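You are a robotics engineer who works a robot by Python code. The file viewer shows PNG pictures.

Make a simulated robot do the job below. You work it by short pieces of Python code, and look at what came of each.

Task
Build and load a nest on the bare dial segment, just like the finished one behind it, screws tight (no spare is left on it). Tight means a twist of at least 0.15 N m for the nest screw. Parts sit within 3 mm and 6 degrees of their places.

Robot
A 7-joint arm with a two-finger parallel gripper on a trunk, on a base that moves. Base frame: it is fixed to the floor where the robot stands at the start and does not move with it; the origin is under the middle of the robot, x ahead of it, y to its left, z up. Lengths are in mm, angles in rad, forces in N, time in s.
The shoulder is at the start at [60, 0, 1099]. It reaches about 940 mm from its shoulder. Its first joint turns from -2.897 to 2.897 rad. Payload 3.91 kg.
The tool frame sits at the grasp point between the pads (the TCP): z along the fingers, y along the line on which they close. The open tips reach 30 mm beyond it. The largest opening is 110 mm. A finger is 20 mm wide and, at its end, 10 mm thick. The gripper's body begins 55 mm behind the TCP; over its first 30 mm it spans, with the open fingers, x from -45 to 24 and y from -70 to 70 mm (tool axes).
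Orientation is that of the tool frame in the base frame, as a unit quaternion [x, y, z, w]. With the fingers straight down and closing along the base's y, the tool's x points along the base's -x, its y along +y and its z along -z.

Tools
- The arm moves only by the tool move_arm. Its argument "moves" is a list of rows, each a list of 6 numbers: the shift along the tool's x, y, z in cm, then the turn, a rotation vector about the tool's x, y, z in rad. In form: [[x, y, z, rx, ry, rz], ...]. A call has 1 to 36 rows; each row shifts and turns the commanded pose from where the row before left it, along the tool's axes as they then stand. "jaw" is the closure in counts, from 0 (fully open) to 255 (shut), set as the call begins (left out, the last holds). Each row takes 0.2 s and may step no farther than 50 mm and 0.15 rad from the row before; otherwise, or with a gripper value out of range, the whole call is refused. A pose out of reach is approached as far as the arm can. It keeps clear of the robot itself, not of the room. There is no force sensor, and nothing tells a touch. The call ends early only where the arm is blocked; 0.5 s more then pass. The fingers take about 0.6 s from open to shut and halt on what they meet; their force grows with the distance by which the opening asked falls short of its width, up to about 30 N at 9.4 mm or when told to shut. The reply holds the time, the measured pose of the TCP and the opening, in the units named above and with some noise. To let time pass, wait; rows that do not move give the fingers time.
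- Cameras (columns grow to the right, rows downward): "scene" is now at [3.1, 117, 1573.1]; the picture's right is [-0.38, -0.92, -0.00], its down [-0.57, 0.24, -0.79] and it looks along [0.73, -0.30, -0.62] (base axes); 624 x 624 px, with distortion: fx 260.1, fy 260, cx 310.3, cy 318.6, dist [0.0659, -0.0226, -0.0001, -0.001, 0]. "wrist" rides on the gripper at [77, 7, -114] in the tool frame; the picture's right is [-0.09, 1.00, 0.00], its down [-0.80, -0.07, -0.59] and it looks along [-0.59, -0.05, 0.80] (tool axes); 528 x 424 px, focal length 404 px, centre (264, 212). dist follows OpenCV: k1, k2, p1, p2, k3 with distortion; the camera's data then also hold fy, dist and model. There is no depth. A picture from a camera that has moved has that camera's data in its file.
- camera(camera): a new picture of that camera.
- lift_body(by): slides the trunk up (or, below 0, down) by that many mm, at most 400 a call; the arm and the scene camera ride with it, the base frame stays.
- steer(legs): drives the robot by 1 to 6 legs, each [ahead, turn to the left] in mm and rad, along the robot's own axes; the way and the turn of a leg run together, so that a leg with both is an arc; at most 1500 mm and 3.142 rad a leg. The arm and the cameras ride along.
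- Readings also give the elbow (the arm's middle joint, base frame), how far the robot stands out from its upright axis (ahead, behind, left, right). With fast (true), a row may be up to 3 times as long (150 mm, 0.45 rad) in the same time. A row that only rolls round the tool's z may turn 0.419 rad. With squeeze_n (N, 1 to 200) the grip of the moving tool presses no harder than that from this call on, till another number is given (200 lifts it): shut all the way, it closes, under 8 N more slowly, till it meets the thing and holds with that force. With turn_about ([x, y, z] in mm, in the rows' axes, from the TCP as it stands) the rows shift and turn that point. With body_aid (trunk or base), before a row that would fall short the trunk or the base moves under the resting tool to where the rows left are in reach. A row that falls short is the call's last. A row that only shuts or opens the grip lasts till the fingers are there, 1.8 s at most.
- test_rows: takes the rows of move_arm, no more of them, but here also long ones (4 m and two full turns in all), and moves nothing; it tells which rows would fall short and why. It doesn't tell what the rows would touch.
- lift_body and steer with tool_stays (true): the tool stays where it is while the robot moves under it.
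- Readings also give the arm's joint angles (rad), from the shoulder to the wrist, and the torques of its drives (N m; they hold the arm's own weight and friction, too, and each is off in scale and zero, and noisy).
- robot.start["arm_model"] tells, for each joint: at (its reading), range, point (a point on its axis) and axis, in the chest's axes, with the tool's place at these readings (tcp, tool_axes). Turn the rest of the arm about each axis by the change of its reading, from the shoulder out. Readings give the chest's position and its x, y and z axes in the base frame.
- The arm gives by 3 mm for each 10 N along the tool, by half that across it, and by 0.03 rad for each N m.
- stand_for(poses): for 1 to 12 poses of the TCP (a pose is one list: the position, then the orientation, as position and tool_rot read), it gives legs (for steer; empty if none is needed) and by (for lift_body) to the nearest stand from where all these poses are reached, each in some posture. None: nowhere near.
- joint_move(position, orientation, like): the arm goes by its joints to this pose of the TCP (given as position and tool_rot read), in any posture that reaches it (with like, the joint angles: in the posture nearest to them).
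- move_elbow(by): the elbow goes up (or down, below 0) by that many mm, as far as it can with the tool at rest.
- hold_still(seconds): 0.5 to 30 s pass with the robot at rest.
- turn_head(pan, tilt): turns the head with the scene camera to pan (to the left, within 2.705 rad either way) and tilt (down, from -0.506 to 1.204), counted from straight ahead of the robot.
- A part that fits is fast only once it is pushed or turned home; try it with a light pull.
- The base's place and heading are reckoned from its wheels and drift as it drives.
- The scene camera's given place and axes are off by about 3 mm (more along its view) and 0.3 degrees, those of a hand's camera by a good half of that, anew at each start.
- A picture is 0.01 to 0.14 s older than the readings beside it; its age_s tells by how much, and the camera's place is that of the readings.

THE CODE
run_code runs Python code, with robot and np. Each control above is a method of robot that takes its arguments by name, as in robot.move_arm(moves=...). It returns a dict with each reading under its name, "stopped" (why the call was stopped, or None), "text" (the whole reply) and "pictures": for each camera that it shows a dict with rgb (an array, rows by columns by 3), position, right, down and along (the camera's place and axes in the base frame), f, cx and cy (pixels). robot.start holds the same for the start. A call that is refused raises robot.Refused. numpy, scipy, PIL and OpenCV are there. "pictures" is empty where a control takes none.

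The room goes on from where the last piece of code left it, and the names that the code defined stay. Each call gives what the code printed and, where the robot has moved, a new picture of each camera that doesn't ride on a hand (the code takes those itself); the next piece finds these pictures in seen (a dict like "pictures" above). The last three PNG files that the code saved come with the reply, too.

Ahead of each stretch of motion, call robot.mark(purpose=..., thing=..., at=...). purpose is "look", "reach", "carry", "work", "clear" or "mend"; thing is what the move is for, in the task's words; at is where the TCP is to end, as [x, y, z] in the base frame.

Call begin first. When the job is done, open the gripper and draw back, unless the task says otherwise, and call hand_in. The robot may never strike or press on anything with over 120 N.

Request:
begin()

```text
The code runs in /workdir/runs/start0.
time: 0.0
position: [-44.7, -407.3, 1169.3]
tool_rot: [0.0, 1.0, 0.0, 0.0]
width: 109.8
joint angles: [1.129, 0.159, -0.775, 1.838, 0.12, 1.19, -1.943]
joint torques: [0.09, -9.95, -0.2, -7.01, 0.08, 0.04, 0.02]
elbow: [71.8, -88.4, 1469.4]
trunk travel left (down, up): [-544.0, 66.0]
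robot x, y, heading: [-0.1, -0.2, -0.0]
stands out: [250.0, 250.0, 258.0, 478.0]
chest position: [-0.5, 0.4, 1098.3]
chest axes: [[1.0, 0.0, 0.0], [0.0, 1.0, 0.0], [0.0, 0.0, 1.0]]
head pan, tilt: [-0.391, 0.667]
at 0 s; pictures: scene
```

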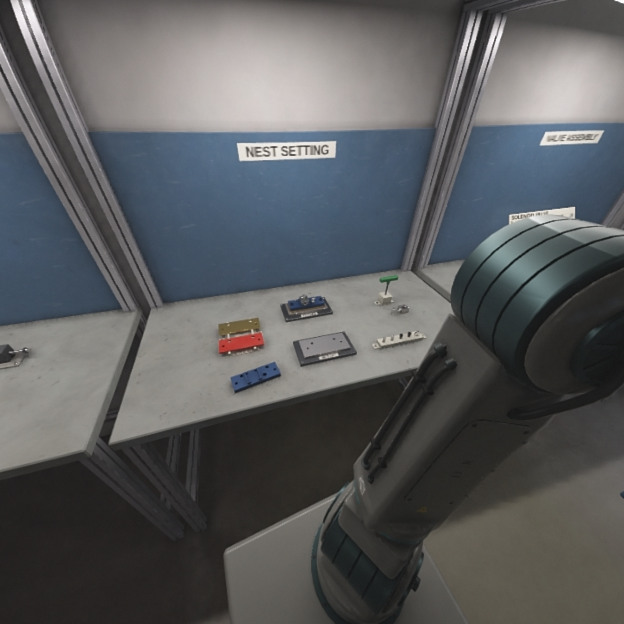

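```python
import numpy as np, cv2
from PIL import Image
s=robot.start
print({k:v for k,v in s.items() if k not in('pictures','text')})
p=s['pictures']['scene']
print({k:v for k,v in p.items() if k!='rgb'})
im=Image.fromarray(p['rgb'])
im.crop((200,255,440,405)).resize((1440,900),Image.LANCZOS).save('a.png')
w=robot.camera(camera='wrist')
print(w['text'])
Image.fromarray(w['pictures']['wrist']['rgb']).save('w.png')
```

```text
{'stopped': None, 'time': 0.0, 'position': [-44.7, -407.3, 1169.3], 'tool_rot': [0.0, 1.0, 0.0, 0.0], 'width': 109.8, 'joint angles': [1.129, 0.159, -0.775, 1.838, 0.12, 1.19, -1.943], 'joint torques': [0.09, -9.95, -0.2, -7.01, 0.08, 0.04, 0.02], 'elbow': [71.8, -88.4, 1469.4], 'trunk travel left (down, up)': [-544.0, 66.0], 'robot x, y, heading': [-0.1, -0.2, -0.0], 'stands out': [250.0, 250.0, 258.0, 478.0], 'chest position': [-0.5, 0.4, 1098.3], 'chest axes': [[1.0, 0.0, 0.0], [0.0, 1.0, 0.0], [0.0, 0.0, 1.0]], 'head pan, tilt': [-0.391, 0.667], 'arm_model': {'at': [1.12958, 0.15952, -0.77475, 1.83818, 0.1199, 1.19066, -1.94255], 'range': [[-2.86234, 2.86234], [-1.46608, 2.05949], [-2.56563, 2.56563], [0.03491, 2.56563], [-2.86234, 2.86234], [-2.00713, 2.00713], [-3.00197, 3.00197]], 'point': [[60.0, 0.0, -159.9], [60.0, 0.1, 0.1], [67.8, -16.3, 112.6], [73.3, -89.9, 370.9], [34.7, -201.4, 364.3], [-45.6, -407.4, 276.2], [-45.6, -407.5, 206.2]], 'axis': [[0.0, 0.0, -1.0], [0.9042, 0.4271, -0.0001], [0.0679, -0.1436, 0.9873], [0.9411, -0.3193, -0.1111], [-0.3374, -0.8655, -0.3702], [0.9317, -0.3632, 0.0001], [-0.0003, -0.0008, -1.0]], 'slides': [False, False, False, False, False, False, False], 'tcp': [-45.7, -407.6, 71.2], 'tool_axes': [[-1.0, -0.0001, 0.0003], [-0.0001, 1.0, -0.0008], [-0.0003, -0.0008, -1.0]]}}
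{'position': array([   3.1,  117. , 1573.1]), 'right': array([-3.814e-01, -9.244e-01, -1.000e-04]), 'down': array([-0.5713,  0.2357, -0.7862]), 'along': array([ 0.7268, -0.2998, -0.618 ]), 'f': 260.1, 'cx': 310.3, 'cy': 318.6, 'fy': 260.0, 'dist': array([ 0.0659, -0.0226, -0.0001, -0.001 ,  0.    ]), 'model': 'radial', 'age_s': 0.054}
taken
at 0 s; pictures: a.png, w.png
```

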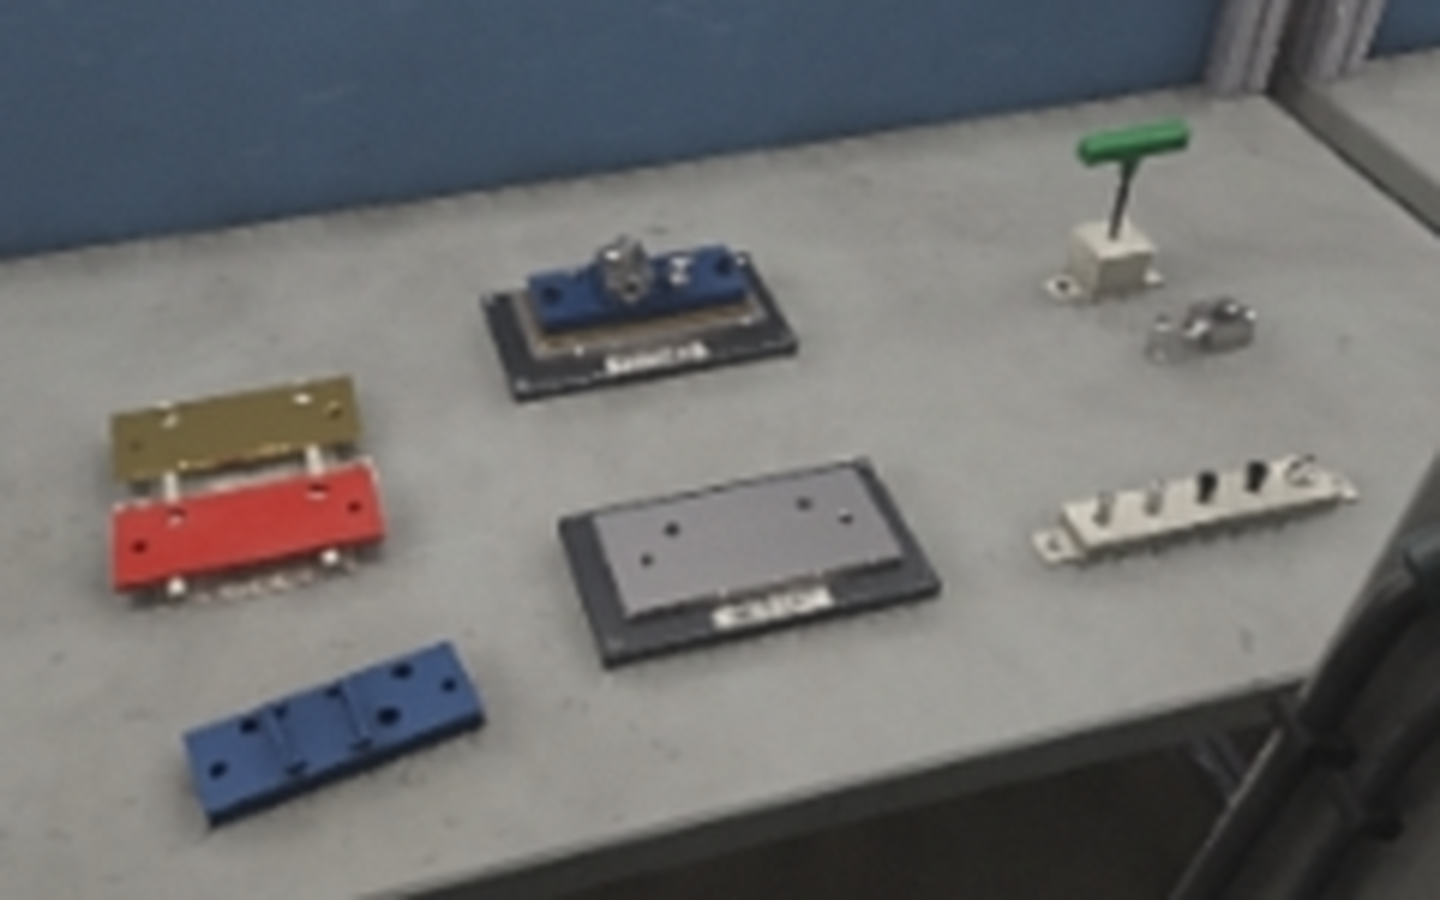

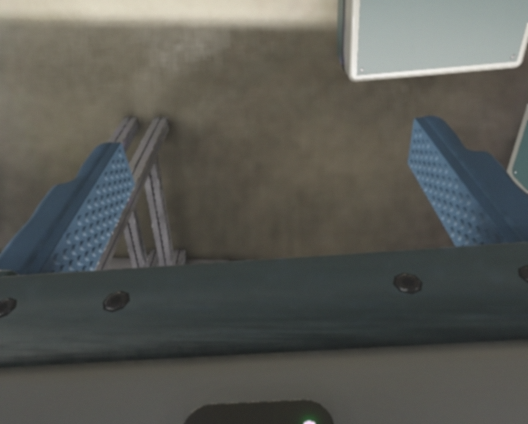

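```python
import time
from scipy.spatial.transform import Rotation as Rot
def stack(cam,n=8):
    ps=[robot.camera(camera=cam)['pictures'][cam] for i in range(n)]
    p=dict(ps[-1]); p['rgb']=np.mean([q['rgb'].astype(float) for q in ps],0)
    for k in('position','right','down','along'): p[k]=np.mean([q[k] for q in ps],0)
    return p
def Kof(p): return np.array([[p['f'],0,p['cx']],[0,p.get('fy',p['f']),p['cy']],[0,0,1.]])
def Rof(p):
    M=np.array([p['right'],p['down'],p['along']]); U,S,V=np.linalg.svd(M); return U@V
def ray(p,u,v):
    d=p.get('dist',None)
    x=cv2.undistortPoints(np.array([[[u,v]]],float),Kof(p),None if d is None else np.array(d,float))[0,0]
    r=Rof(p).T@np.array([x[0],x[1],1]); return r/np.linalg.norm(r)
def onz(p,u,v,z):
    r=ray(p,u,v); o=np.array(p['position']); return o+r*(z-o[2])/r[2]
def proj(p,P):
    P=np.atleast_2d(np.array(P,float)); c=(P-np.array(p['position']))@Rof(p).T
    d=p.get('dist',None)
    return cv2.projectPoints(c,np.zeros(3),np.zeros(3),Kof(p),None if d is None else np.array(d,float))[0][:,0]
def crop(p,box,sc,name,gain=1,gam=1):
    a=np.clip(255*(np.clip(p['rgb']*gain,0,255)/255.)**gam,0,255).astype(np.uint8)
    im=Image.fromarray(a).crop(box); im=im.resize((int(im.width*sc),int(im.height*sc)),Image.BICUBIC); im.save(name); return im
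S0=stack('scene',16)
crop(S0,(270,260,440,380),8,'a.png',1.2)
crop(S0,(205,300,305,400),9,'b.png',1.2)
crop(S0,(0,280,312,624),3,'c.png',1.5,0.7)
for z in (750,800,850,900):
    print(z,[onz(S0,u,v,z).round() [:2].tolist() for u,v in[(324,347),(305,308),(255,377),(240,342),(239,327),(400,340),(386,302),(110,443),(400,375),(148,309),(410,270)]])
```

```text
750 [[757.0, -260.0], [1068.0, -291.0], [708.0, 63.0], [934.0, 81.0], [1043.0, 66.0], [666.0, -603.0], [949.0, -727.0], [630.0, 532.0], [498.0, -474.0], [1371.0, 474.0], [1201.0, -1092.0]]
800 [[711.0, -238.0], [1003.0, -266.0], [665.0, 66.0], [877.0, 83.0], [979.0, 69.0], [626.0, -560.0], [891.0, -676.0], [592.0, 506.0], [468.0, -438.0], [1288.0, 452.0], [1128.0, -1019.0]]
850 [[665.0, -215.0], [938.0, -242.0], [623.0, 70.0], [821.0, 85.0], [916.0, 72.0], [585.0, -516.0], [834.0, -625.0], [553.0, 481.0], [438.0, -402.0], [1205.0, 430.0], [1055.0, -945.0]]
900 [[619.0, -192.0], [874.0, -217.0], [580.0, 73.0], [764.0, 87.0], [853.0, 75.0], [545.0, -472.0], [776.0, -573.0], [515.0, 456.0], [408.0, -366.0], [1122.0, 409.0], [983.0, -872.0]]
at 0 s; pictures: a.png, b.png, c.png
```

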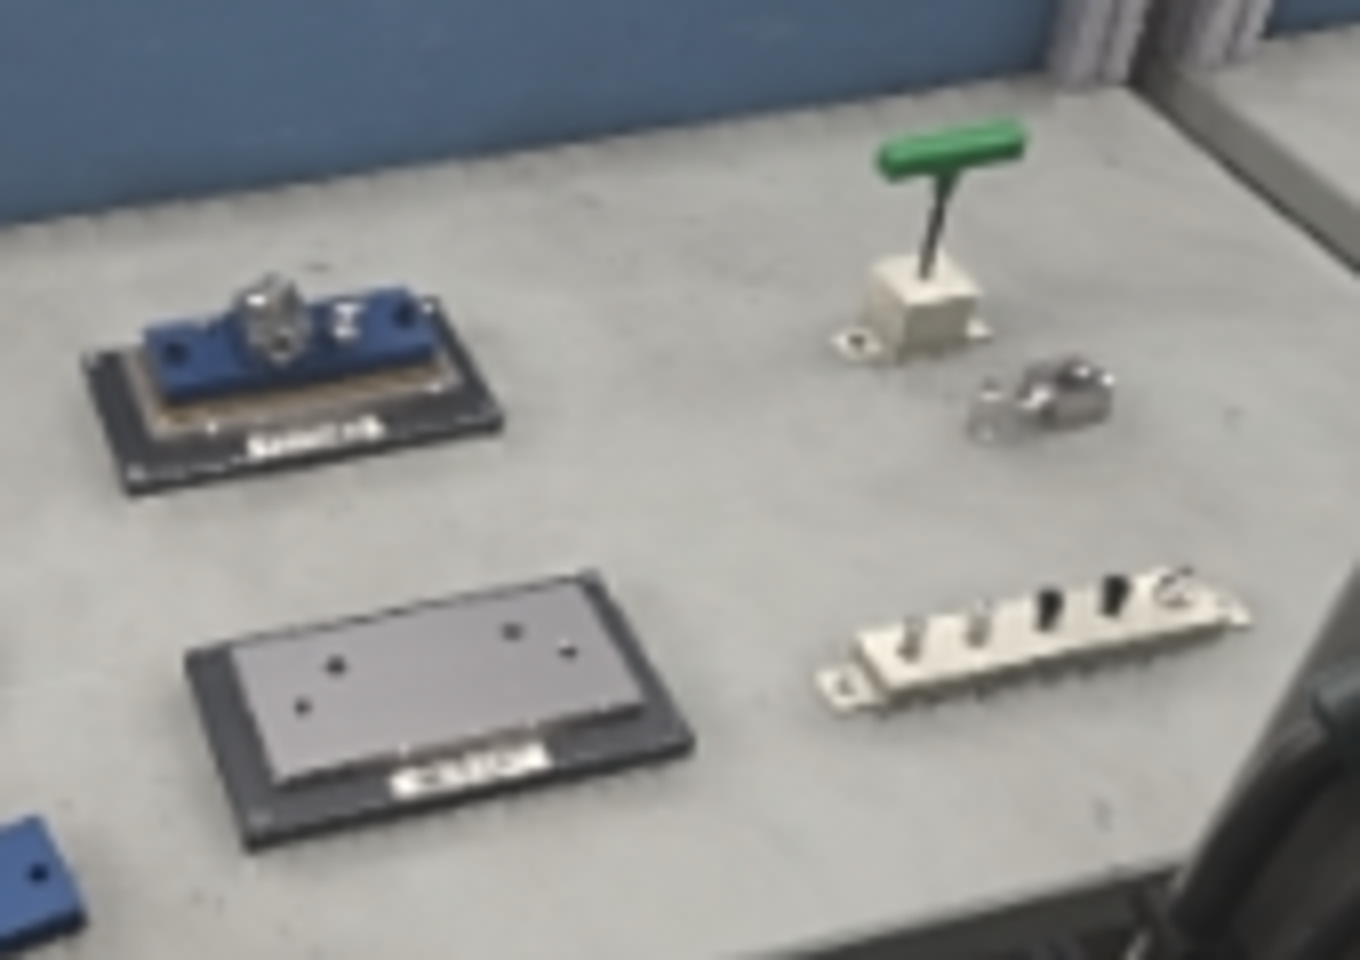

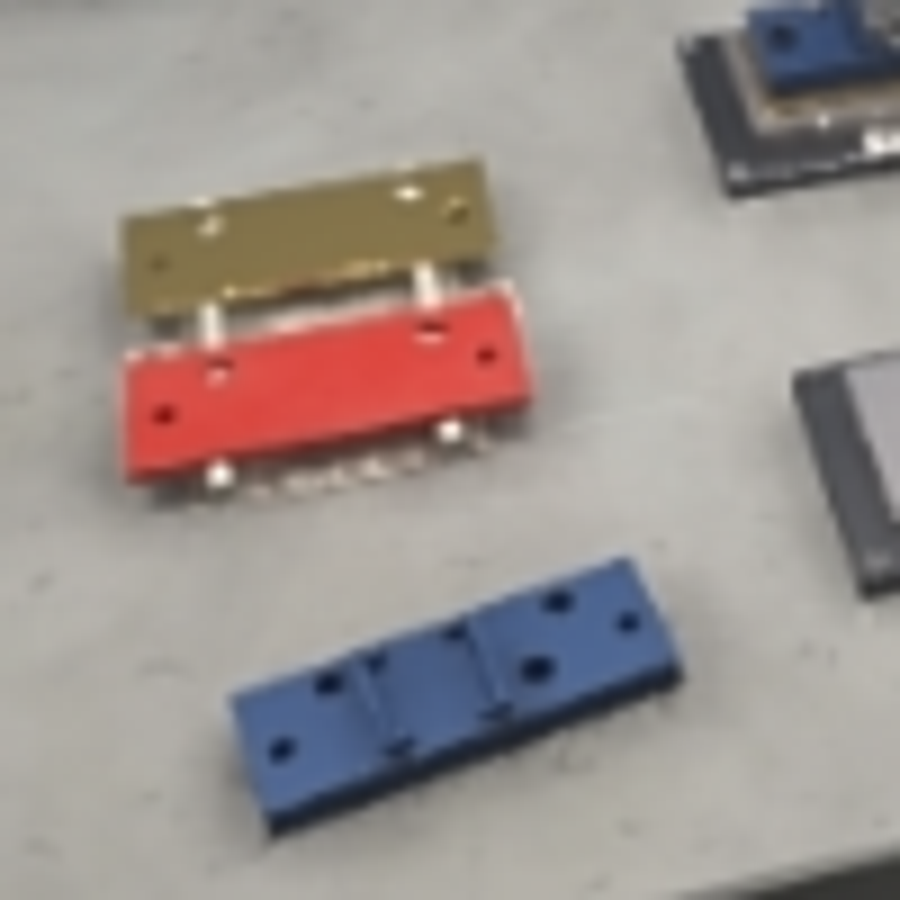

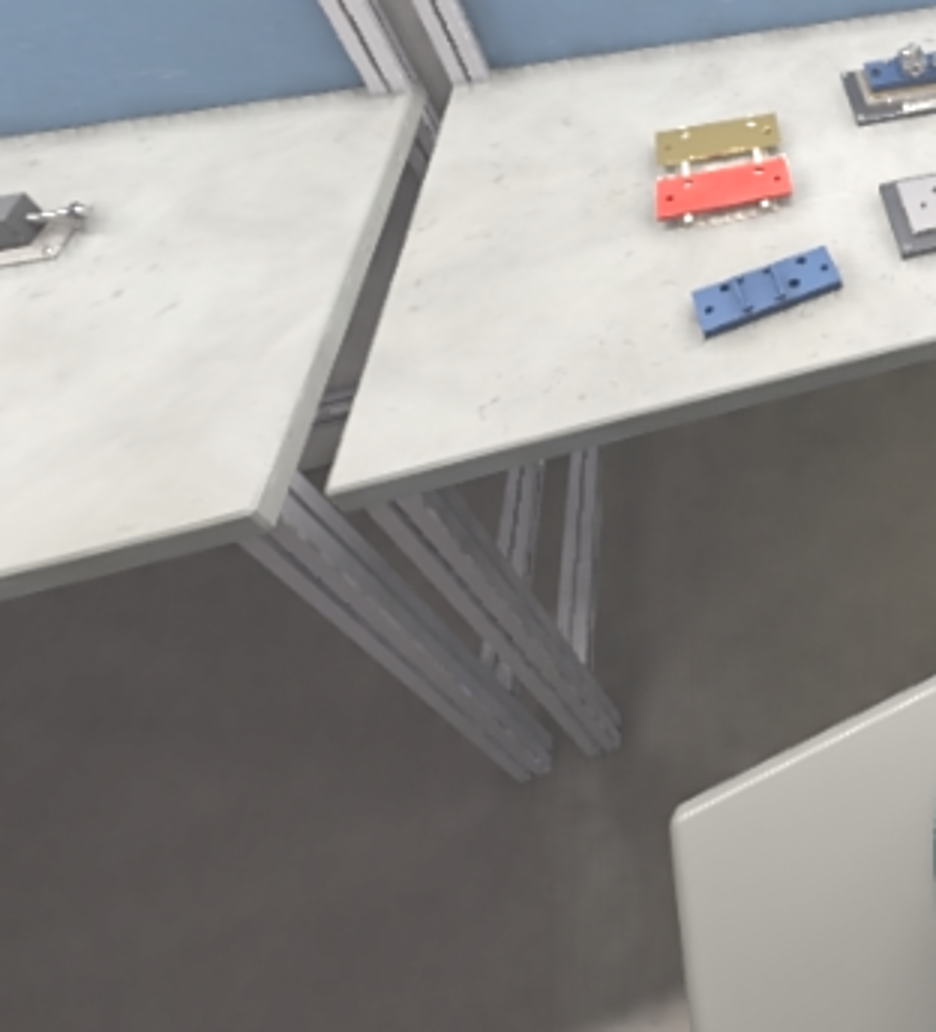

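```python
for u,v in[(590,756),(622,745),(603,755),(525,780),(550,768)]:
    print(onz(S0,u/3,280+v/3,0).round())
for z in (700,750,800,850,900,950):
    print(z,[onz(S0,u/3,280+v/3,z).round().tolist() for u,v in[(327,491),(453,85),(255,512)]],[onz(S0,u/3,280+v/3,z-30).round().tolist() for u,v in[(368,507),(410,497),(455,487)]])
crop(S0,(60,410,230,560),6,'a.png',2,0.7)
print(robot.test_rows.__doc__)
```

```text
[556. 465.   0.]
[550. 419.   0.]
[549. 447.   0.]
[565. 558.   0.]
[565. 523.   0.]
700 [[666.0, 559.0, 700.0], [1455.0, 481.0, 700.0], [670.0, 625.0, 700.0]] [[650.0, 530.0, 670.0], [644.0, 489.0, 670.0], [637.0, 444.0, 670.0]]
750 [[628.0, 534.0, 750.0], [1372.0, 460.0, 750.0], [632.0, 595.0, 750.0]] [[615.0, 507.0, 720.0], [609.0, 469.0, 720.0], [602.0, 426.0, 720.0]]
800 [[590.0, 509.0, 800.0], [1289.0, 439.0, 800.0], [594.0, 566.0, 800.0]] [[579.0, 484.0, 770.0], [573.0, 448.0, 770.0], [567.0, 408.0, 770.0]]
850 [[552.0, 483.0, 850.0], [1206.0, 418.0, 850.0], [556.0, 537.0, 850.0]] [[543.0, 462.0, 820.0], [538.0, 427.0, 820.0], [532.0, 390.0, 820.0]]
900 [[514.0, 458.0, 900.0], [1123.0, 397.0, 900.0], [518.0, 508.0, 900.0]] [[507.0, 439.0, 870.0], [502.0, 407.0, 870.0], [497.0, 372.0, 870.0]]
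950 [[476.0, 433.0, 950.0], [1039.0, 377.0, 950.0], [479.0, 479.0, 950.0]] [[471.0, 416.0, 920.0], [467.0, 386.0, 920.0], [461.0, 354.0, 920.0]]
None
at 0 s; pictures: a.png
```

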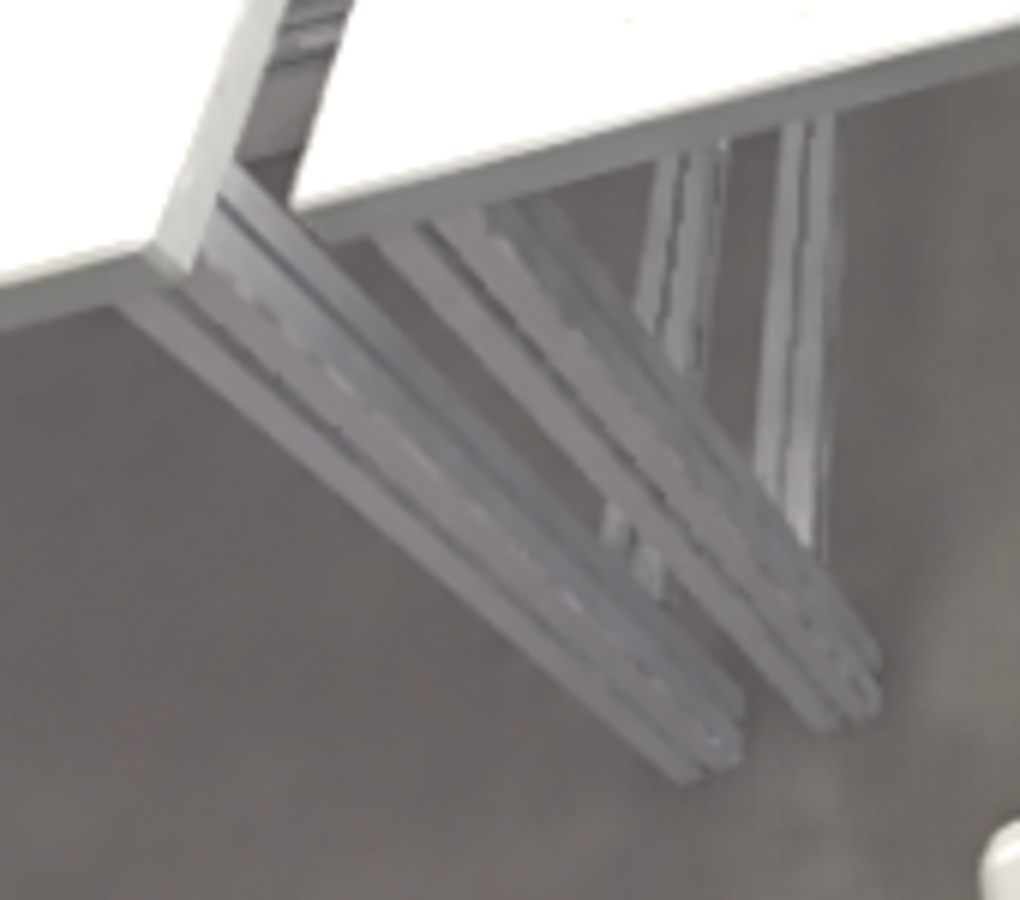

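```python
for z in (200,300,400,600,700,800,850,900):
    print(z,[onz(S0,u,v,z).round().tolist() for u,v in[(224,551),(335,494),(232,620),(430,558),(466,620)]])
def Rdown(yaw):
    # yaw=0: tool x along -x, y along +y
    return Rot.from_euler('z',yaw).as_matrix()@np.diag([-1.,1,-1])
def quat(R): return Rot.from_matrix(R).as_quat().tolist()
Z=860
pts={k:onz(S0,u,v,Z+h) for k,(u,v,h) in dict(seg=(324,345,15),fin=(305,303,25),blue=(255,376,10),red=(240,342,15),brass=(239,327,15),rack=(400,338,12),key=(389,280,110),wp=(403,309,12),small=(394,312,10)).items()}
for k,v in pts.items(): print(k,v.round())
poses=[list(pts[k]+[0,0,h])+quat(Rdown(-0.13)) for k in('seg','blue','brass','rack','key','wp') for h in(10,110)]
r=robot.stand_for(poses=[[float(x) for x in q] for q in poses]); print(r['text'])
```

```text
200 [[382.0, 326.0, 200.0], [384.0, -162.0, 200.0], [191.0, 325.0, 200.0], [58.0, -407.0, 200.0], [-112.0, -408.0, 200.0]]
300 [[354.0, 311.0, 300.0], [356.0, -142.0, 300.0], [178.0, 310.0, 300.0], [54.0, -368.0, 300.0], [-104.0, -369.0, 300.0]]
400 [[327.0, 296.0, 400.0], [328.0, -121.0, 400.0], [164.0, 295.0, 400.0], [50.0, -330.0, 400.0], [-95.0, -331.0, 400.0]]
600 [[272.0, 265.0, 600.0], [273.0, -81.0, 600.0], [136.0, 264.0, 600.0], [42.0, -254.0, 600.0], [-78.0, -255.0, 600.0]]
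700 [[244.0, 250.0, 700.0], [245.0, -60.0, 700.0], [123.0, 249.0, 700.0], [38.0, -216.0, 700.0], [-70.0, -217.0, 700.0]]
800 [[216.0, 235.0, 800.0], [218.0, -40.0, 800.0], [109.0, 234.0, 800.0], [34.0, -178.0, 800.0], [-62.0, -178.0, 800.0]]
850 [[203.0, 227.0, 850.0], [204.0, -30.0, 850.0], [102.0, 227.0, 850.0], [32.0, -159.0, 850.0], [-58.0, -159.0, 850.0]]
900 [[189.0, 220.0, 900.0], [190.0, -20.0, 900.0], [95.0, 219.0, 900.0], [30.0, -140.0, 900.0], [-53.0, -140.0, 900.0]]
seg [ 652. -208.  875.]
fin [ 930. -239.  885.]
blue [610.  70. 870.]
red [792.  86. 875.]
brass [885.  73. 875.]
rack [ 577. -504.  872.]
key [ 840. -619.  970.]
wp [ 732. -639.  872.]
small [ 731. -590.  870.]
legs: [[0.0, -0.541], [437.3, 0.0], [0.0, 0.541]]
by: -200.0
at 0 s; pictures: scene
```

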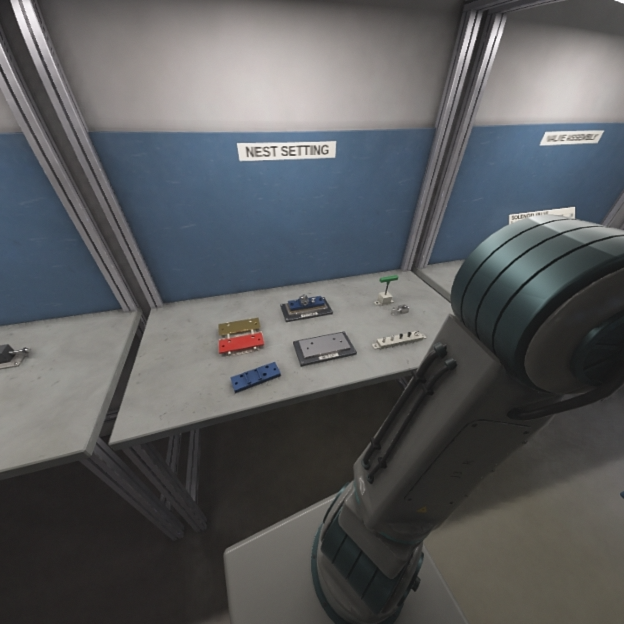

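```python
am=robot.start['arm_model']
AT=np.array(am['at']);PT=np.array(am['point']);AX=np.array(am['axis']);AX/=np.linalg.norm(AX,axis=1)[:,None];RG=np.array(am['range'])
T0=np.array(am['tcp']);RT0=np.array(am['tool_axes']).T
def fk(q):
    R=np.eye(3);t=np.zeros(3)
    for i in range(7):
        Ri=Rot.from_rotvec(AX[i]*(q[i]-AT[i])).as_matrix(); ti=PT[i]-Ri@PT[i]
        t=R@ti+t; R=R@Ri
    return R@T0+t,R@RT0
for j4 in (0.035,0.3,0.5,0.7,1.0):
    q=AT.copy(); q[3]=j4; p_,R_=fk(q); wv=p_-R_[:,2]*205; print(j4,np.linalg.norm(wv-PT[1]))
for u,v in[(311,565),(313,548),(320,523),(335,497),(318,600),(420,590),(424,550)]:
    r=ray(S0,u,v); o=S0['position']; d=r[:2]/np.linalg.norm(r[:2]); e=np.array([60,0])-o[:2]
    t=e@d/np.linalg.norm(r[:2]); print((u,v),abs(d[0]*e[1]-d[1]*e[0]).round(), (o+r*t).round(), onz(S0,u,v,700).round(), np.linalg.norm(onz(S0,u,v,700)[:2]-[60,0]).round(),np.linalg.norm(onz(S0,u,v,800)[:2]-[60,0]).round())
crop(S0,(210,430,480,624),5,'a.png',2,0.7)
```

```text
0.035 731.1479188129474
0.3 733.0611386438776
0.5 726.0031819685141
0.7 711.7037139322154
1.0 677.010489013287
(311, 565) 85.0 [ 94.  78. 982.] [137.  60. 700.] 97.0 90.0
(313, 548) 82.0 [  95.   75. 1074.] [163.  43. 700.] 112.0 99.0
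(320, 523) 75.0 [  96.   65. 1163.] [202.   7. 700.] 142.0 120.0
(335, 497) 60.0 [  96.   49. 1230.] [239. -57. 700.] 188.0 156.0
(318, 600) 66.0 [ 96.  55. 490.] [ 78.  67. 700.] 69.0 73.0
(420, 590) 56.0 [   4.   -0. 1198.] [   4. -156.  700.] 165.0 136.0
(424, 550) 38.0 [  23.   -6. 1248.] [  55. -213.  700.] 213.0 175.0
at 0 s; pictures: a.png
```

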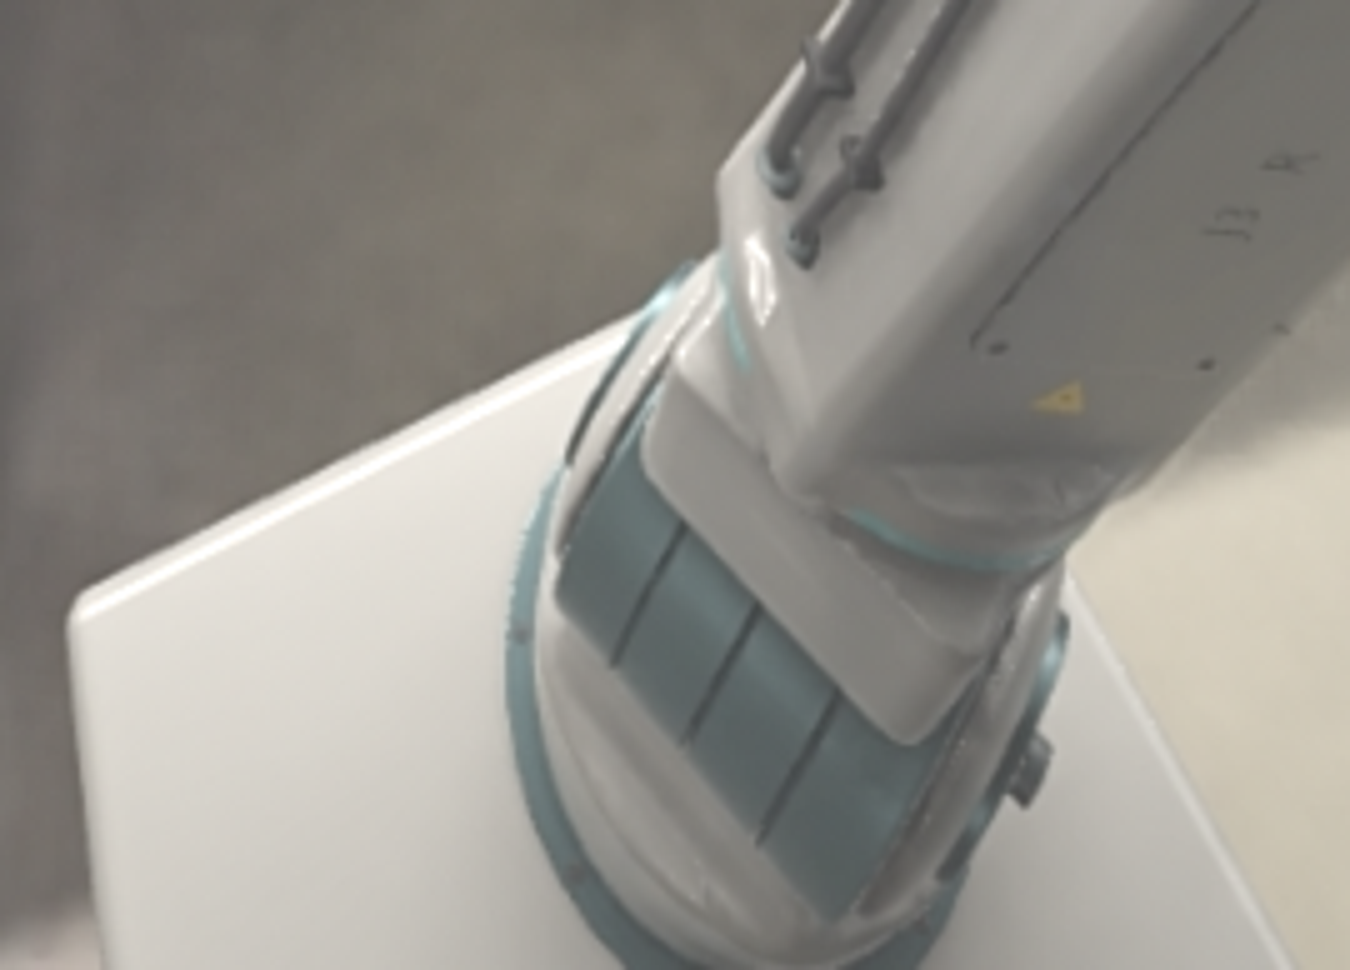

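```python
robot.mark(purpose='reach',thing='bench with the bare dial segment',at=[40,-650,1169])
r=robot.steer(legs=[[0,-1.25],[195,0],[100,1.12]])
print(r['text'])
r=robot.turn_head(pan=-0.12,tilt=0.9)
print(r['text'])
S1=stack('scene',16)
crop(S1,(130,200,500,420),4,'a.png',1.2)
```

```text
time: 7.4
position: [35.3, -635.8, 1170.4]
tool_rot: [0.077, 0.997, 0.0, 0.0]
width: 109.8
joint angles: [1.129, 0.161, -0.775, 1.838, 0.12, 1.19, -1.943]
joint torques: [0.37, -9.71, -0.14, -7.18, 0.16, 0.09, -0.01]
elbow: [201.4, -340.6, 1470.5]
trunk travel left (down, up): [-544.0, 66.0]
robot x, y, heading: [148.4, -242.8, -0.153]
stands out: [253.0, 257.0, 258.0, 478.0]
chest position: [143.1, -240.8, 1099.1]
chest axes: [[0.9881, -0.1538, 0.0004], [0.1538, 0.9881, 0.0001], [-0.0004, 0.0, 1.0]]
head pan, tilt: [-0.391, 0.667]
time: 8.6
position: [35.5, -636.8, 1171.0]
tool_rot: [0.077, 0.997, 0.0, 0.0]
width: 109.8
joint angles: [1.129, 0.161, -0.775, 1.838, 0.12, 1.19, -1.943]
joint torques: [-0.03, -9.68, -0.33, -6.56, 0.06, 0.04, 0.04]
elbow: [201.4, -340.6, 1470.5]
trunk travel left (down, up): [-544.0, 66.0]
robot x, y, heading: [148.3, -242.8, -0.155]
stands out: [253.0, 257.0, 258.0, 478.0]
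chest position: [143.5, -240.8, 1099.1]
chest axes: [[0.9881, -0.1539, 0.0], [0.1539, 0.9881, 0.0], [0.0, 0.0, 1.0]]
head pan, tilt: [-0.119, 0.901]
at 9 s; pictures: scene, a.png
```

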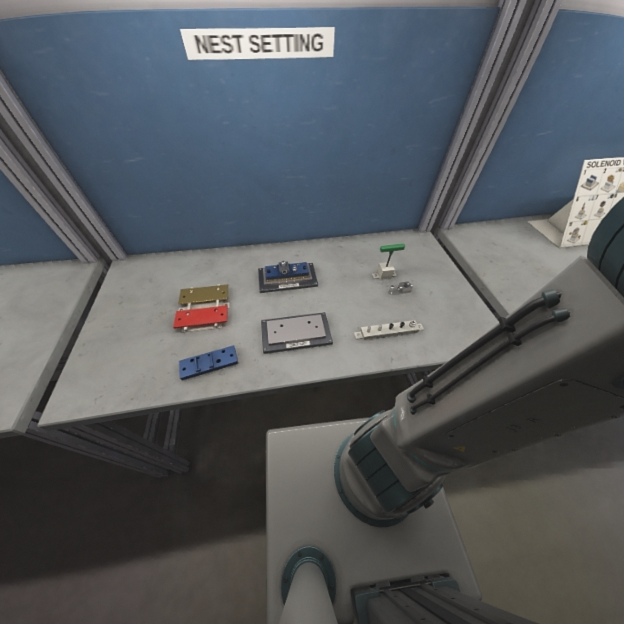

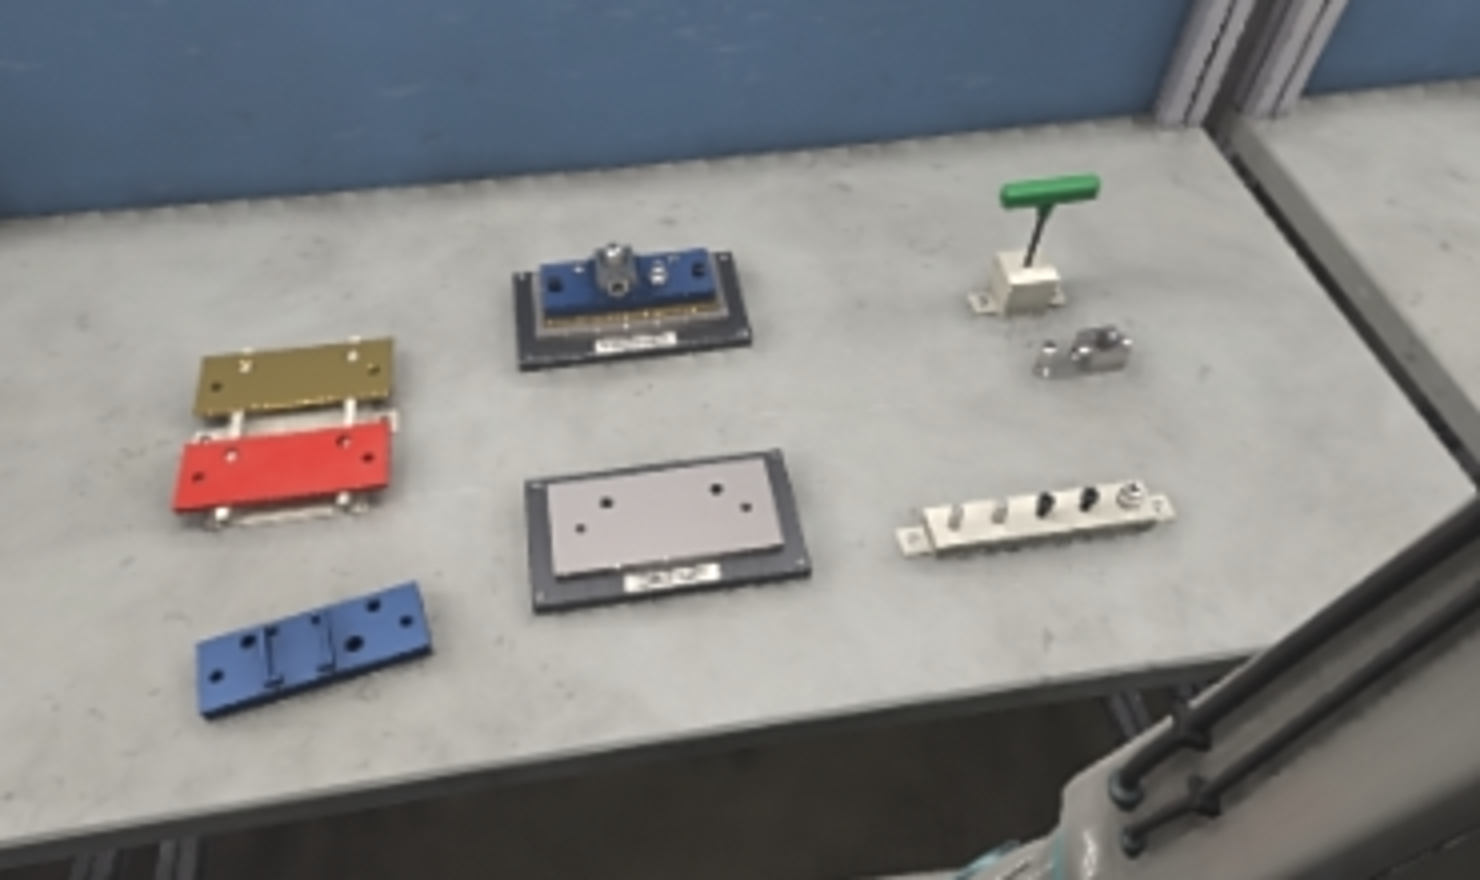

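```python
def tri(obs):
    A=np.zeros((3,3));b=np.zeros(3)
    for p,u,v in obs:
        r=ray(p,u,v);M=np.eye(3)-np.outer(r,r);A+=M;b+=M@np.array(p['position'])
    P=np.linalg.solve(A,b)
    return P,[np.round(proj(p,P)[0]-[u,v],2).tolist() for p,u,v in obs]
def c2(x0,y0,sc): return lambda X,Y:(x0+X/sc-.5,y0+Y/sc-.5)
a0=c2(270,260,8);b0=c2(205,300,9);a1=c2(130,200,4)
for A_,B_ in [(a0(335,665),a1(606,502)),(a0(512,631),a1(716,489)),(a0(302,707),a1(580,528)),(a0(568,651),a1(746,507)),(b0(282,749),a1(216,676)),(b0(628,622),a1(406,622)),(b0(165,413),a1(198,477)),(b0(457,211),a1(374,370)),(a0(843,686),a1(912,539)),(a0(857,342),a1(983,301)),(a0(950,150),a1(1050,190)),((108.5,443.2),(37,425))]:
    P,e=tri([(S0,*A_),(S1,*B_)]);print(P.round(1),e)
print(S1['position'])
for z in (850,870,890):
    print(z,[onz(S1,*a1(X,Y),z).round().tolist() for X,Y in[(0,840),(700,727),(1250,650)]])
for z in (900,939):
    print(z,[onz(S1,u,v,z).round().tolist() for u,v in[(267,430),(360,419)]])
```

```text
[ 636.7 -145.4  927.7] [[-0.81, -0.85], [0.89, 1.09]]
[ 624.7 -227.8  929.8] [[-0.87, -0.82], [0.94, 1.08]]
[ 619.5 -122.3  925.9] [[-0.86, -0.9], [0.95, 1.15]]
[ 601.9 -244.6  930.7] [[-0.87, -0.77], [0.94, 1.03]]
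[578.  135.1 908.9] [[-0.83, -0.99], [0.99, 1.16]]
[582.4   9.3 913.7] [[-0.79, -0.87], [0.89, 1.06]]
[752.7 148.6 918.6] [[-0.48, -0.65], [0.61, 0.77]]
[833.1  13.  919.4] [[-0.37, -0.51], [0.45, 0.63]]
[ 555.7 -362.6  907. ] [[-1.11, -0.76], [1.19, 1.07]]
[ 775.9 -516.9  916.6] [[-0.62, -0.5], [0.68, 0.7]]
[ 764.2 -542.8 1037.2] [[-0.62, -0.53], [0.69, 0.78]]
[536.4 472.5 879.8] [[-1.0, -1.21], [1.29, 1.25]]
[ 163.8 -101.1 1554. ]
850 [[535.0, 290.0, 850.0], [483.0, -173.0, 850.0], [433.0, -588.0, 850.0]]
870 [[524.0, 279.0, 870.0], [474.0, -171.0, 870.0], [425.0, -575.0, 870.0]]
890 [[514.0, 268.0, 890.0], [464.0, -169.0, 890.0], [418.0, -561.0, 890.0]]
900 [[365.0, -51.0, 900.0], [329.0, -273.0, 900.0]]
939 [[353.0, -54.0, 939.0], [319.0, -263.0, 939.0]]
at 9 s; pictures: none, as the robot has not moved
```

```python
pairs=[(a0(335,665),a1(606,502),18),(a0(512,631),a1(716,489),18),(a0(302,707),a1(580,528),18),(a0(568,651),a1(746,507),18),(b0(282,749),a1(216,676),14),(b0(628,622),a1(406,622),14),(b0(165,413),a1(198,477),15),(b0(457,211),a1(374,370),15),(a0(843,686),a1(912,539),2),(a0(857,342),a1(983,301),2),((108.5,443.2),(37,425),0),((150.7,308),(111,262),0)]
for z in (850,860,870,880,890,900,910):
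    A=np.array([onz(S0,*a,z+h)[:2] for a,b,h in pairs]);B=np.array([onz(S1,*b,z+h)[:2] for a,b,h in pairs])
    ma,mb=A.mean(0),B.mean(0);U,S_,V=np.linalg.svd((B-mb).T@(A-ma));R2=(U@V).T
    res=(B-mb)@R2.T+ma-A
    base=R2@(np.array([143.5,-240.8])-mb)+ma
    print(z,'dth',np.arctan2(R2[1,0],R2[0,0]).round(4),'true base',base.round(1),'rms',res.std().round(2))
```

```text
850 dth -0.0002 true base [ 146.7 -261.9] rms 2.89
860 dth -0.0003 true base [ 144.6 -258.5] rms 2.91
870 dth -0.0003 true base [ 142.5 -255.1] rms 2.93
880 dth -0.0003 true base [ 140.4 -251.7] rms 2.95
890 dth -0.0003 true base [ 138.3 -248.3] rms 2.97
900 dth -0.0004 true base [ 136.3 -244.9] rms 3.0
910 dth -0.0004 true base [ 134.2 -241.5] rms 3.03
at 9 s; pictures: none, as the robot has not moved
```

```python
robot.mark(purpose='reach',thing='bench with the bare dial segment',at=[115,-648,1170])
r=robot.steer(legs=[[70,0.03]])
print(r['text'])
S2=stack('scene',24)
crop(S2,(130,230,480,430),4,'a.png',1.2)
crop(S2,(240,250,440,390),7,'b.png',1.2)
print(S2['position'])
```

```text
time: 10.1
position: [114.9, -648.3, 1169.3]
tool_rot: [0.064, 0.998, 0.001, 0.0]
width: 109.8
joint angles: [1.129, 0.161, -0.775, 1.838, 0.12, 1.19, -1.943]
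joint torques: [0.15, -9.81, -0.02, -7.16, 0.16, 0.07, -0.03]
elbow: [274.8, -347.9, 1468.9]
trunk travel left (down, up): [-544.0, 66.0]
robot x, y, heading: [213.9, -250.7, -0.127]
stands out: [250.0, 250.0, 258.0, 478.0]
chest position: [212.6, -251.2, 1098.0]
chest axes: [[0.9918, -0.1275, 0.0003], [0.1275, 0.9918, 0.0001], [-0.0003, 0.0, 1.0]]
head pan, tilt: [-0.119, 0.901]
[ 228.8 -110.1 1554. ]
at 10 s; pictures: scene, a.png, b.png
```

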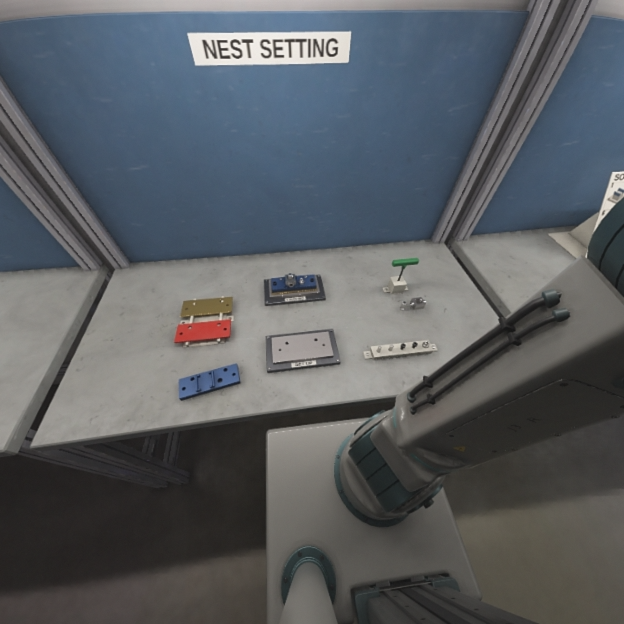

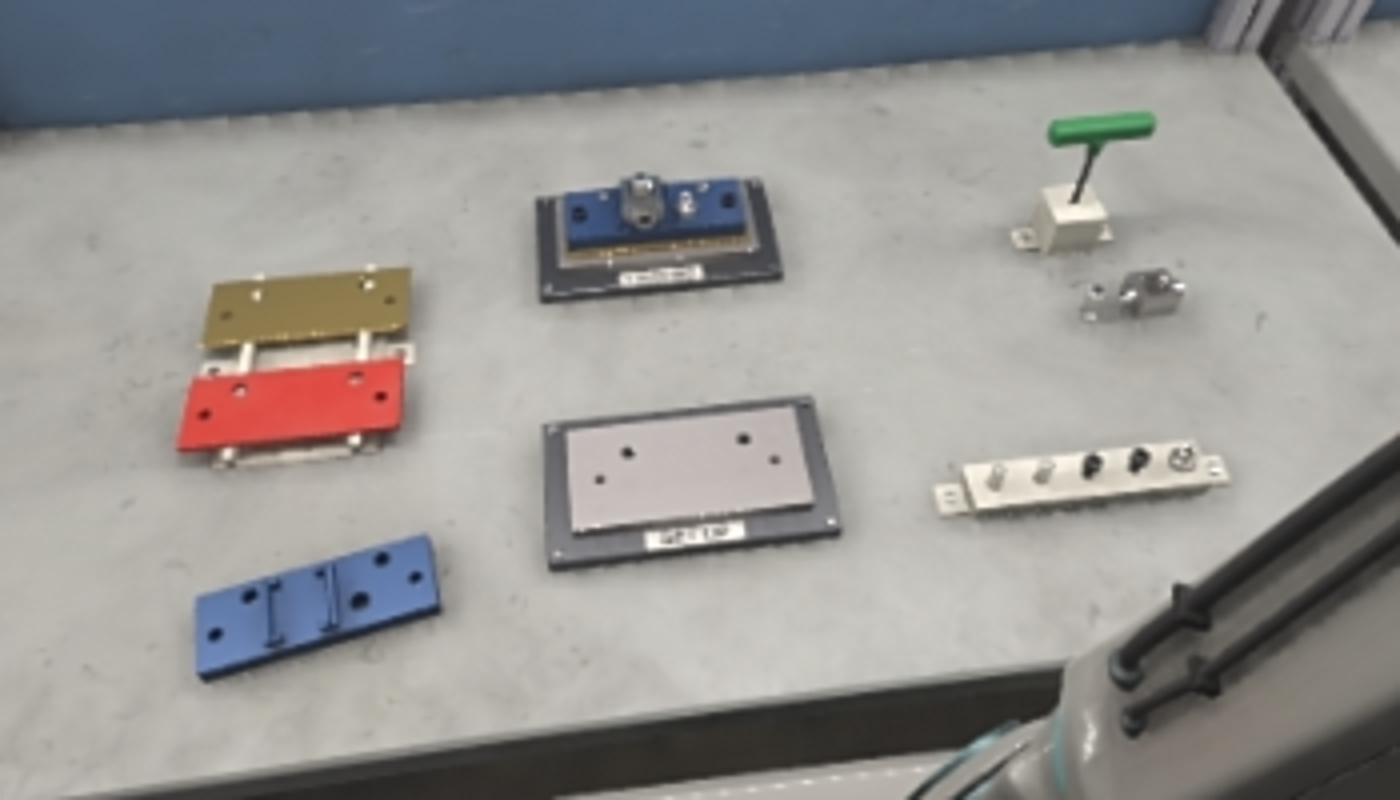

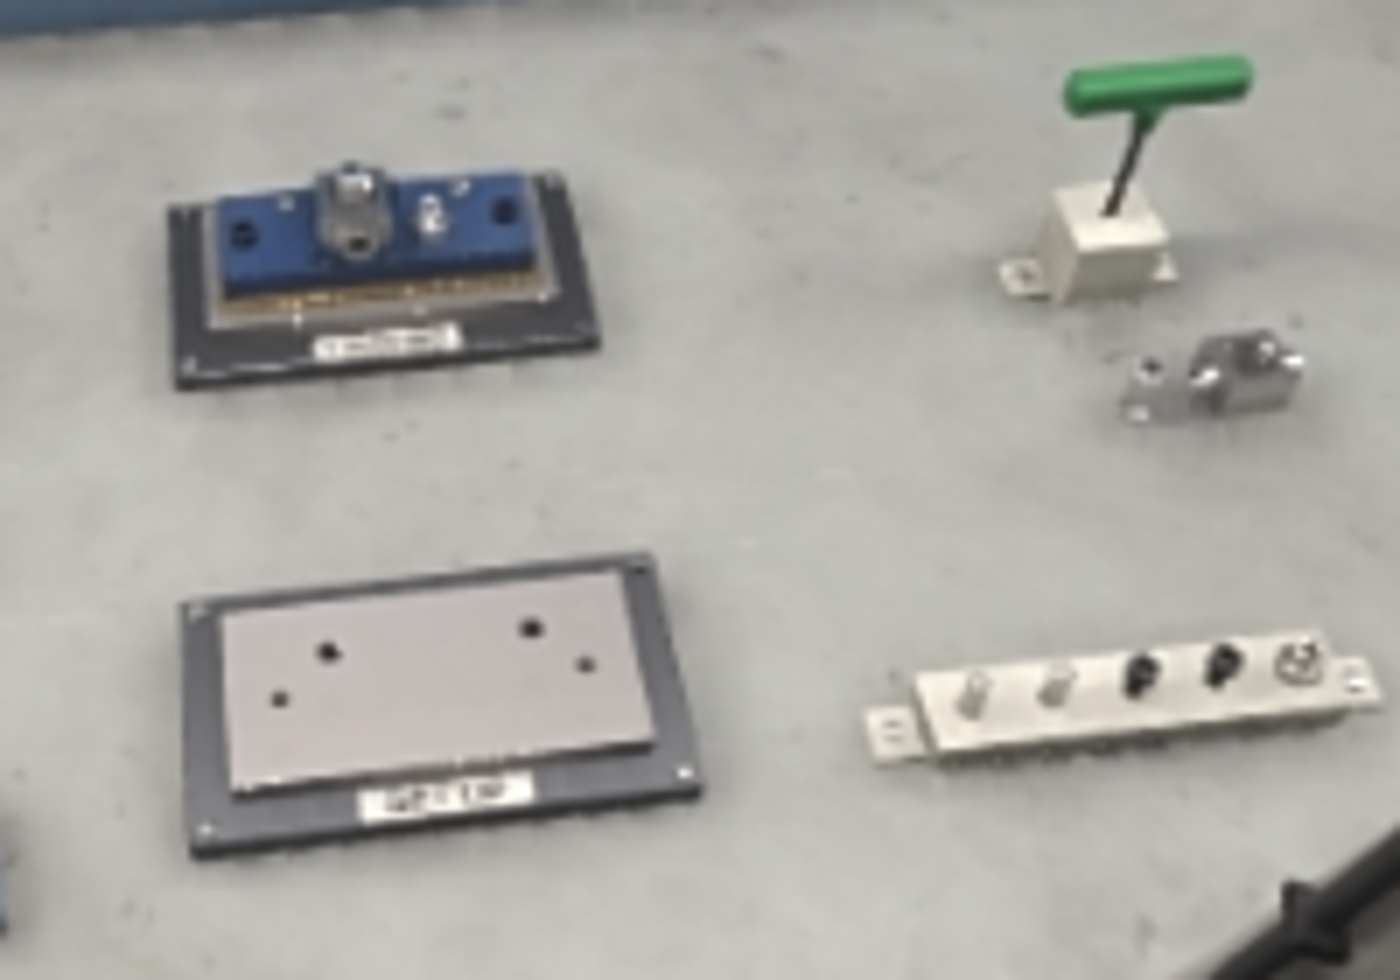

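```python
a2=c2(130,230,4);b2=c2(240,250,7)
Z=900
for k,(uv,h) in dict(d1=(b2(328,652),18),d2=(b2(531,628),18),s1=(b2(279,698),18),s2=(b2(585,664),18),fs1=(b2(244,234),35),fs2=(b2(505,211),35),pin1=(b2(970,708),14),pin2=(b2(1053,700),14),sc1=(b2(1137,688),14),sc2=(b2(1218,679),14),bush=(b2(1297,668),14),small=(b2(1138,412),0),body=(b2(1245,390),5),keyhole=(b2(1110,212),35),blue1=(a2(215,634),14),blue2=(a2(415,577),14),brass1=(a2(226,316),18),brass2=(a2(390,300),18)).items():
    print(k,onz(S2,*uv,Z+h).round(1))
from scipy.spatial.transform import Slerp
from scipy.interpolate import CubicSpline
def meas(r): return np.array(r['position'],float),Rot.from_quat(r['tool_rot']).as_matrix()
CP,CR=meas(r)
LOG=[]
def rows_to(poses,P,R):
    rows=[]
    for p,Rm in poses:
        d=R.T@(np.array(p)-P)/10; w=Rot.from_matrix(R.T@Rm).as_rotvec()
        rows.append([float(x) for x in (*d,*w)]); P=np.array(p,float);R=Rm
    return rows
def plan(wps,v=42,w=0.13,rad=35,P=None,R=None,ease=True):
    P=CP if P is None else P; R=CR if R is None else R
    ps=[np.array(P,float)]+[np.array(a,float) for a,b in wps]; Rs=[R]
    for a,b in wps: Rs.append(Rs[-1] if b is None else b)
    L=[max(np.linalg.norm(ps[i+1]-ps[i])/v,np.linalg.norm(Rot.from_matrix(Rs[i].T@Rs[i+1]).as_rotvec())/w,1e-3) for i in range(len(wps))]
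    T=np.r_[0,np.cumsum(L)]; sl=Slerp(T,Rot.from_matrix(Rs)); ps=np.array(ps)
    lin=lambda t:np.array([np.interp(t,T,ps[:,k]) for k in range(3)])
    def pos(t):
        for i in range(1,len(wps)):
            h=min(rad/v,L[i-1]*.45,L[i]*.45)
            if h>0 and abs(t-T[i])<h:
                s=(t-T[i]+h)/(2*h); return (1-s)**2*lin(T[i]-h)+2*s*(1-s)*ps[i]+s*s*lin(T[i]+h)
        return lin(t)
    n=int(np.ceil(T[-1]+(1.0 if ease and T[-1]>1 else 0)-1e-9)); n=max(n,1)
    st=np.ones(n)
    if ease and n>=3: st[0]=st[-1]=.5
    ts=np.minimum(np.cumsum(st)/st.sum()*T[-1],T[-1])
    return [(pos(t),sl(t).as_matrix()) for t in ts]
def run(poses,jaw=None,pad=0,quiet=False,**kw):
    global CP,CR,last
    rows=rows_to(poses,CP,CR)+[[0.]*6]*pad
    for i in range(0,len(rows),36):
        a=dict(moves=rows[i:i+36],**kw)
        if jaw is not None: a['jaw']=int(jaw)
        last=robot.move_arm(**a)
        if last['stopped']: break
    if poses: CP,CR=np.array(poses[-1][0],float),poses[-1][1]
    p,Rm=meas(last)
    LOG.append((CP.copy(),CR.copy(),{k:v for k,v in last.items() if k!='pictures'}))
    if not quiet or last['stopped']: print('t',last['time'],'cmd',CP.round(1),'err',(p-CP).round(1),'rot',Rot.from_matrix(Rm@CR.T).as_rotvec().round(3),'w',last['width'],'q',last['joint angles'],'STOP' if last['stopped'] else '',last['stopped'] or '')
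    return last
def go(wps,jaw=None,pad=0,v=42,w=0.13,rad=35,**kw): return run(plan(wps,v,w,rad),jaw,pad,**kw)
def test(wps,**kw):
    rows=rows_to([(np.array(a,float),b) for a,b in wps],CP,CR); print(robot.test_rows(moves=rows)['text'])
PSI=-0.115; RD=Rdown(PSI)
test([((400,-560,1140),RD),((560,-440,1060),RD),((640,-200,1030),RD),((860,-215,1030),RD)])
```

```text
d1 [ 647.9 -144.1  918. ]
d2 [ 638.8 -228.8  918. ]
s1 [ 630.9 -120.6  918. ]
s2 [ 616.1 -245.8  918. ]
fs1 [ 884.  -149.5  935. ]
fs2 [ 868.9 -276.3  935. ]
pin1 [ 560.2 -392.7  914. ]
pin2 [ 555.7 -426.8  914. ]
sc1 [ 552.8 -462.3  914. ]
sc2 [ 548.9 -496.1  914. ]
bush [ 546.1 -529.7  914. ]
small [ 698.9 -539.8  900. ]
body [ 695.6 -590.6  905. ]
keyhole [ 794.8 -561.9  935. ]
blue1 [580.4 135.5 914. ]
blue2 [588.6  11.1 914. ]
brass1 [853.3 138.7 918. ]
brass2 [839.6  13.7 918. ]
every row is in reach
at 10 s; pictures: scene
```

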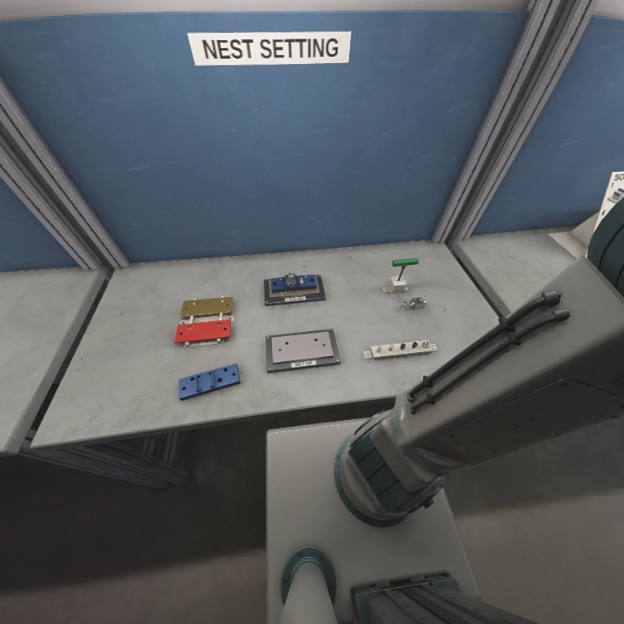

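```python
robot.mark(purpose='look',thing='small parts for the nest',at=[570,-480,1045])
go([((380,-590,1140),RD),((570,-480,1045),RD)],rad=100)
W1=stack('wrist',8)
crop(W1,(0,0,528,300),2.6,'a.png')
print(W1['position'],W1['right'],W1['down'],W1['along'],W1.keys())
```

```text
t 13.4 cmd [ 570. -480. 1045.] err [ 1.  -0.5 -1.1] rot [-0.004  0.002 -0.003] w 109.8 q [0.386, 0.159, -0.136, 2.192, 0.023, 0.794, -0.546]  
[ 493.5 -465.1 1157.6] [ 0.207   0.9783 -0.0036] [ 0.7895 -0.1649  0.5911] [ 0.5777 -0.1251 -0.8065] dict_keys(['position', 'right', 'down', 'along', 'f', 'cx', 'cy', 'age_s', 'rgb'])
at 13 s; pictures: scene, a.png
```

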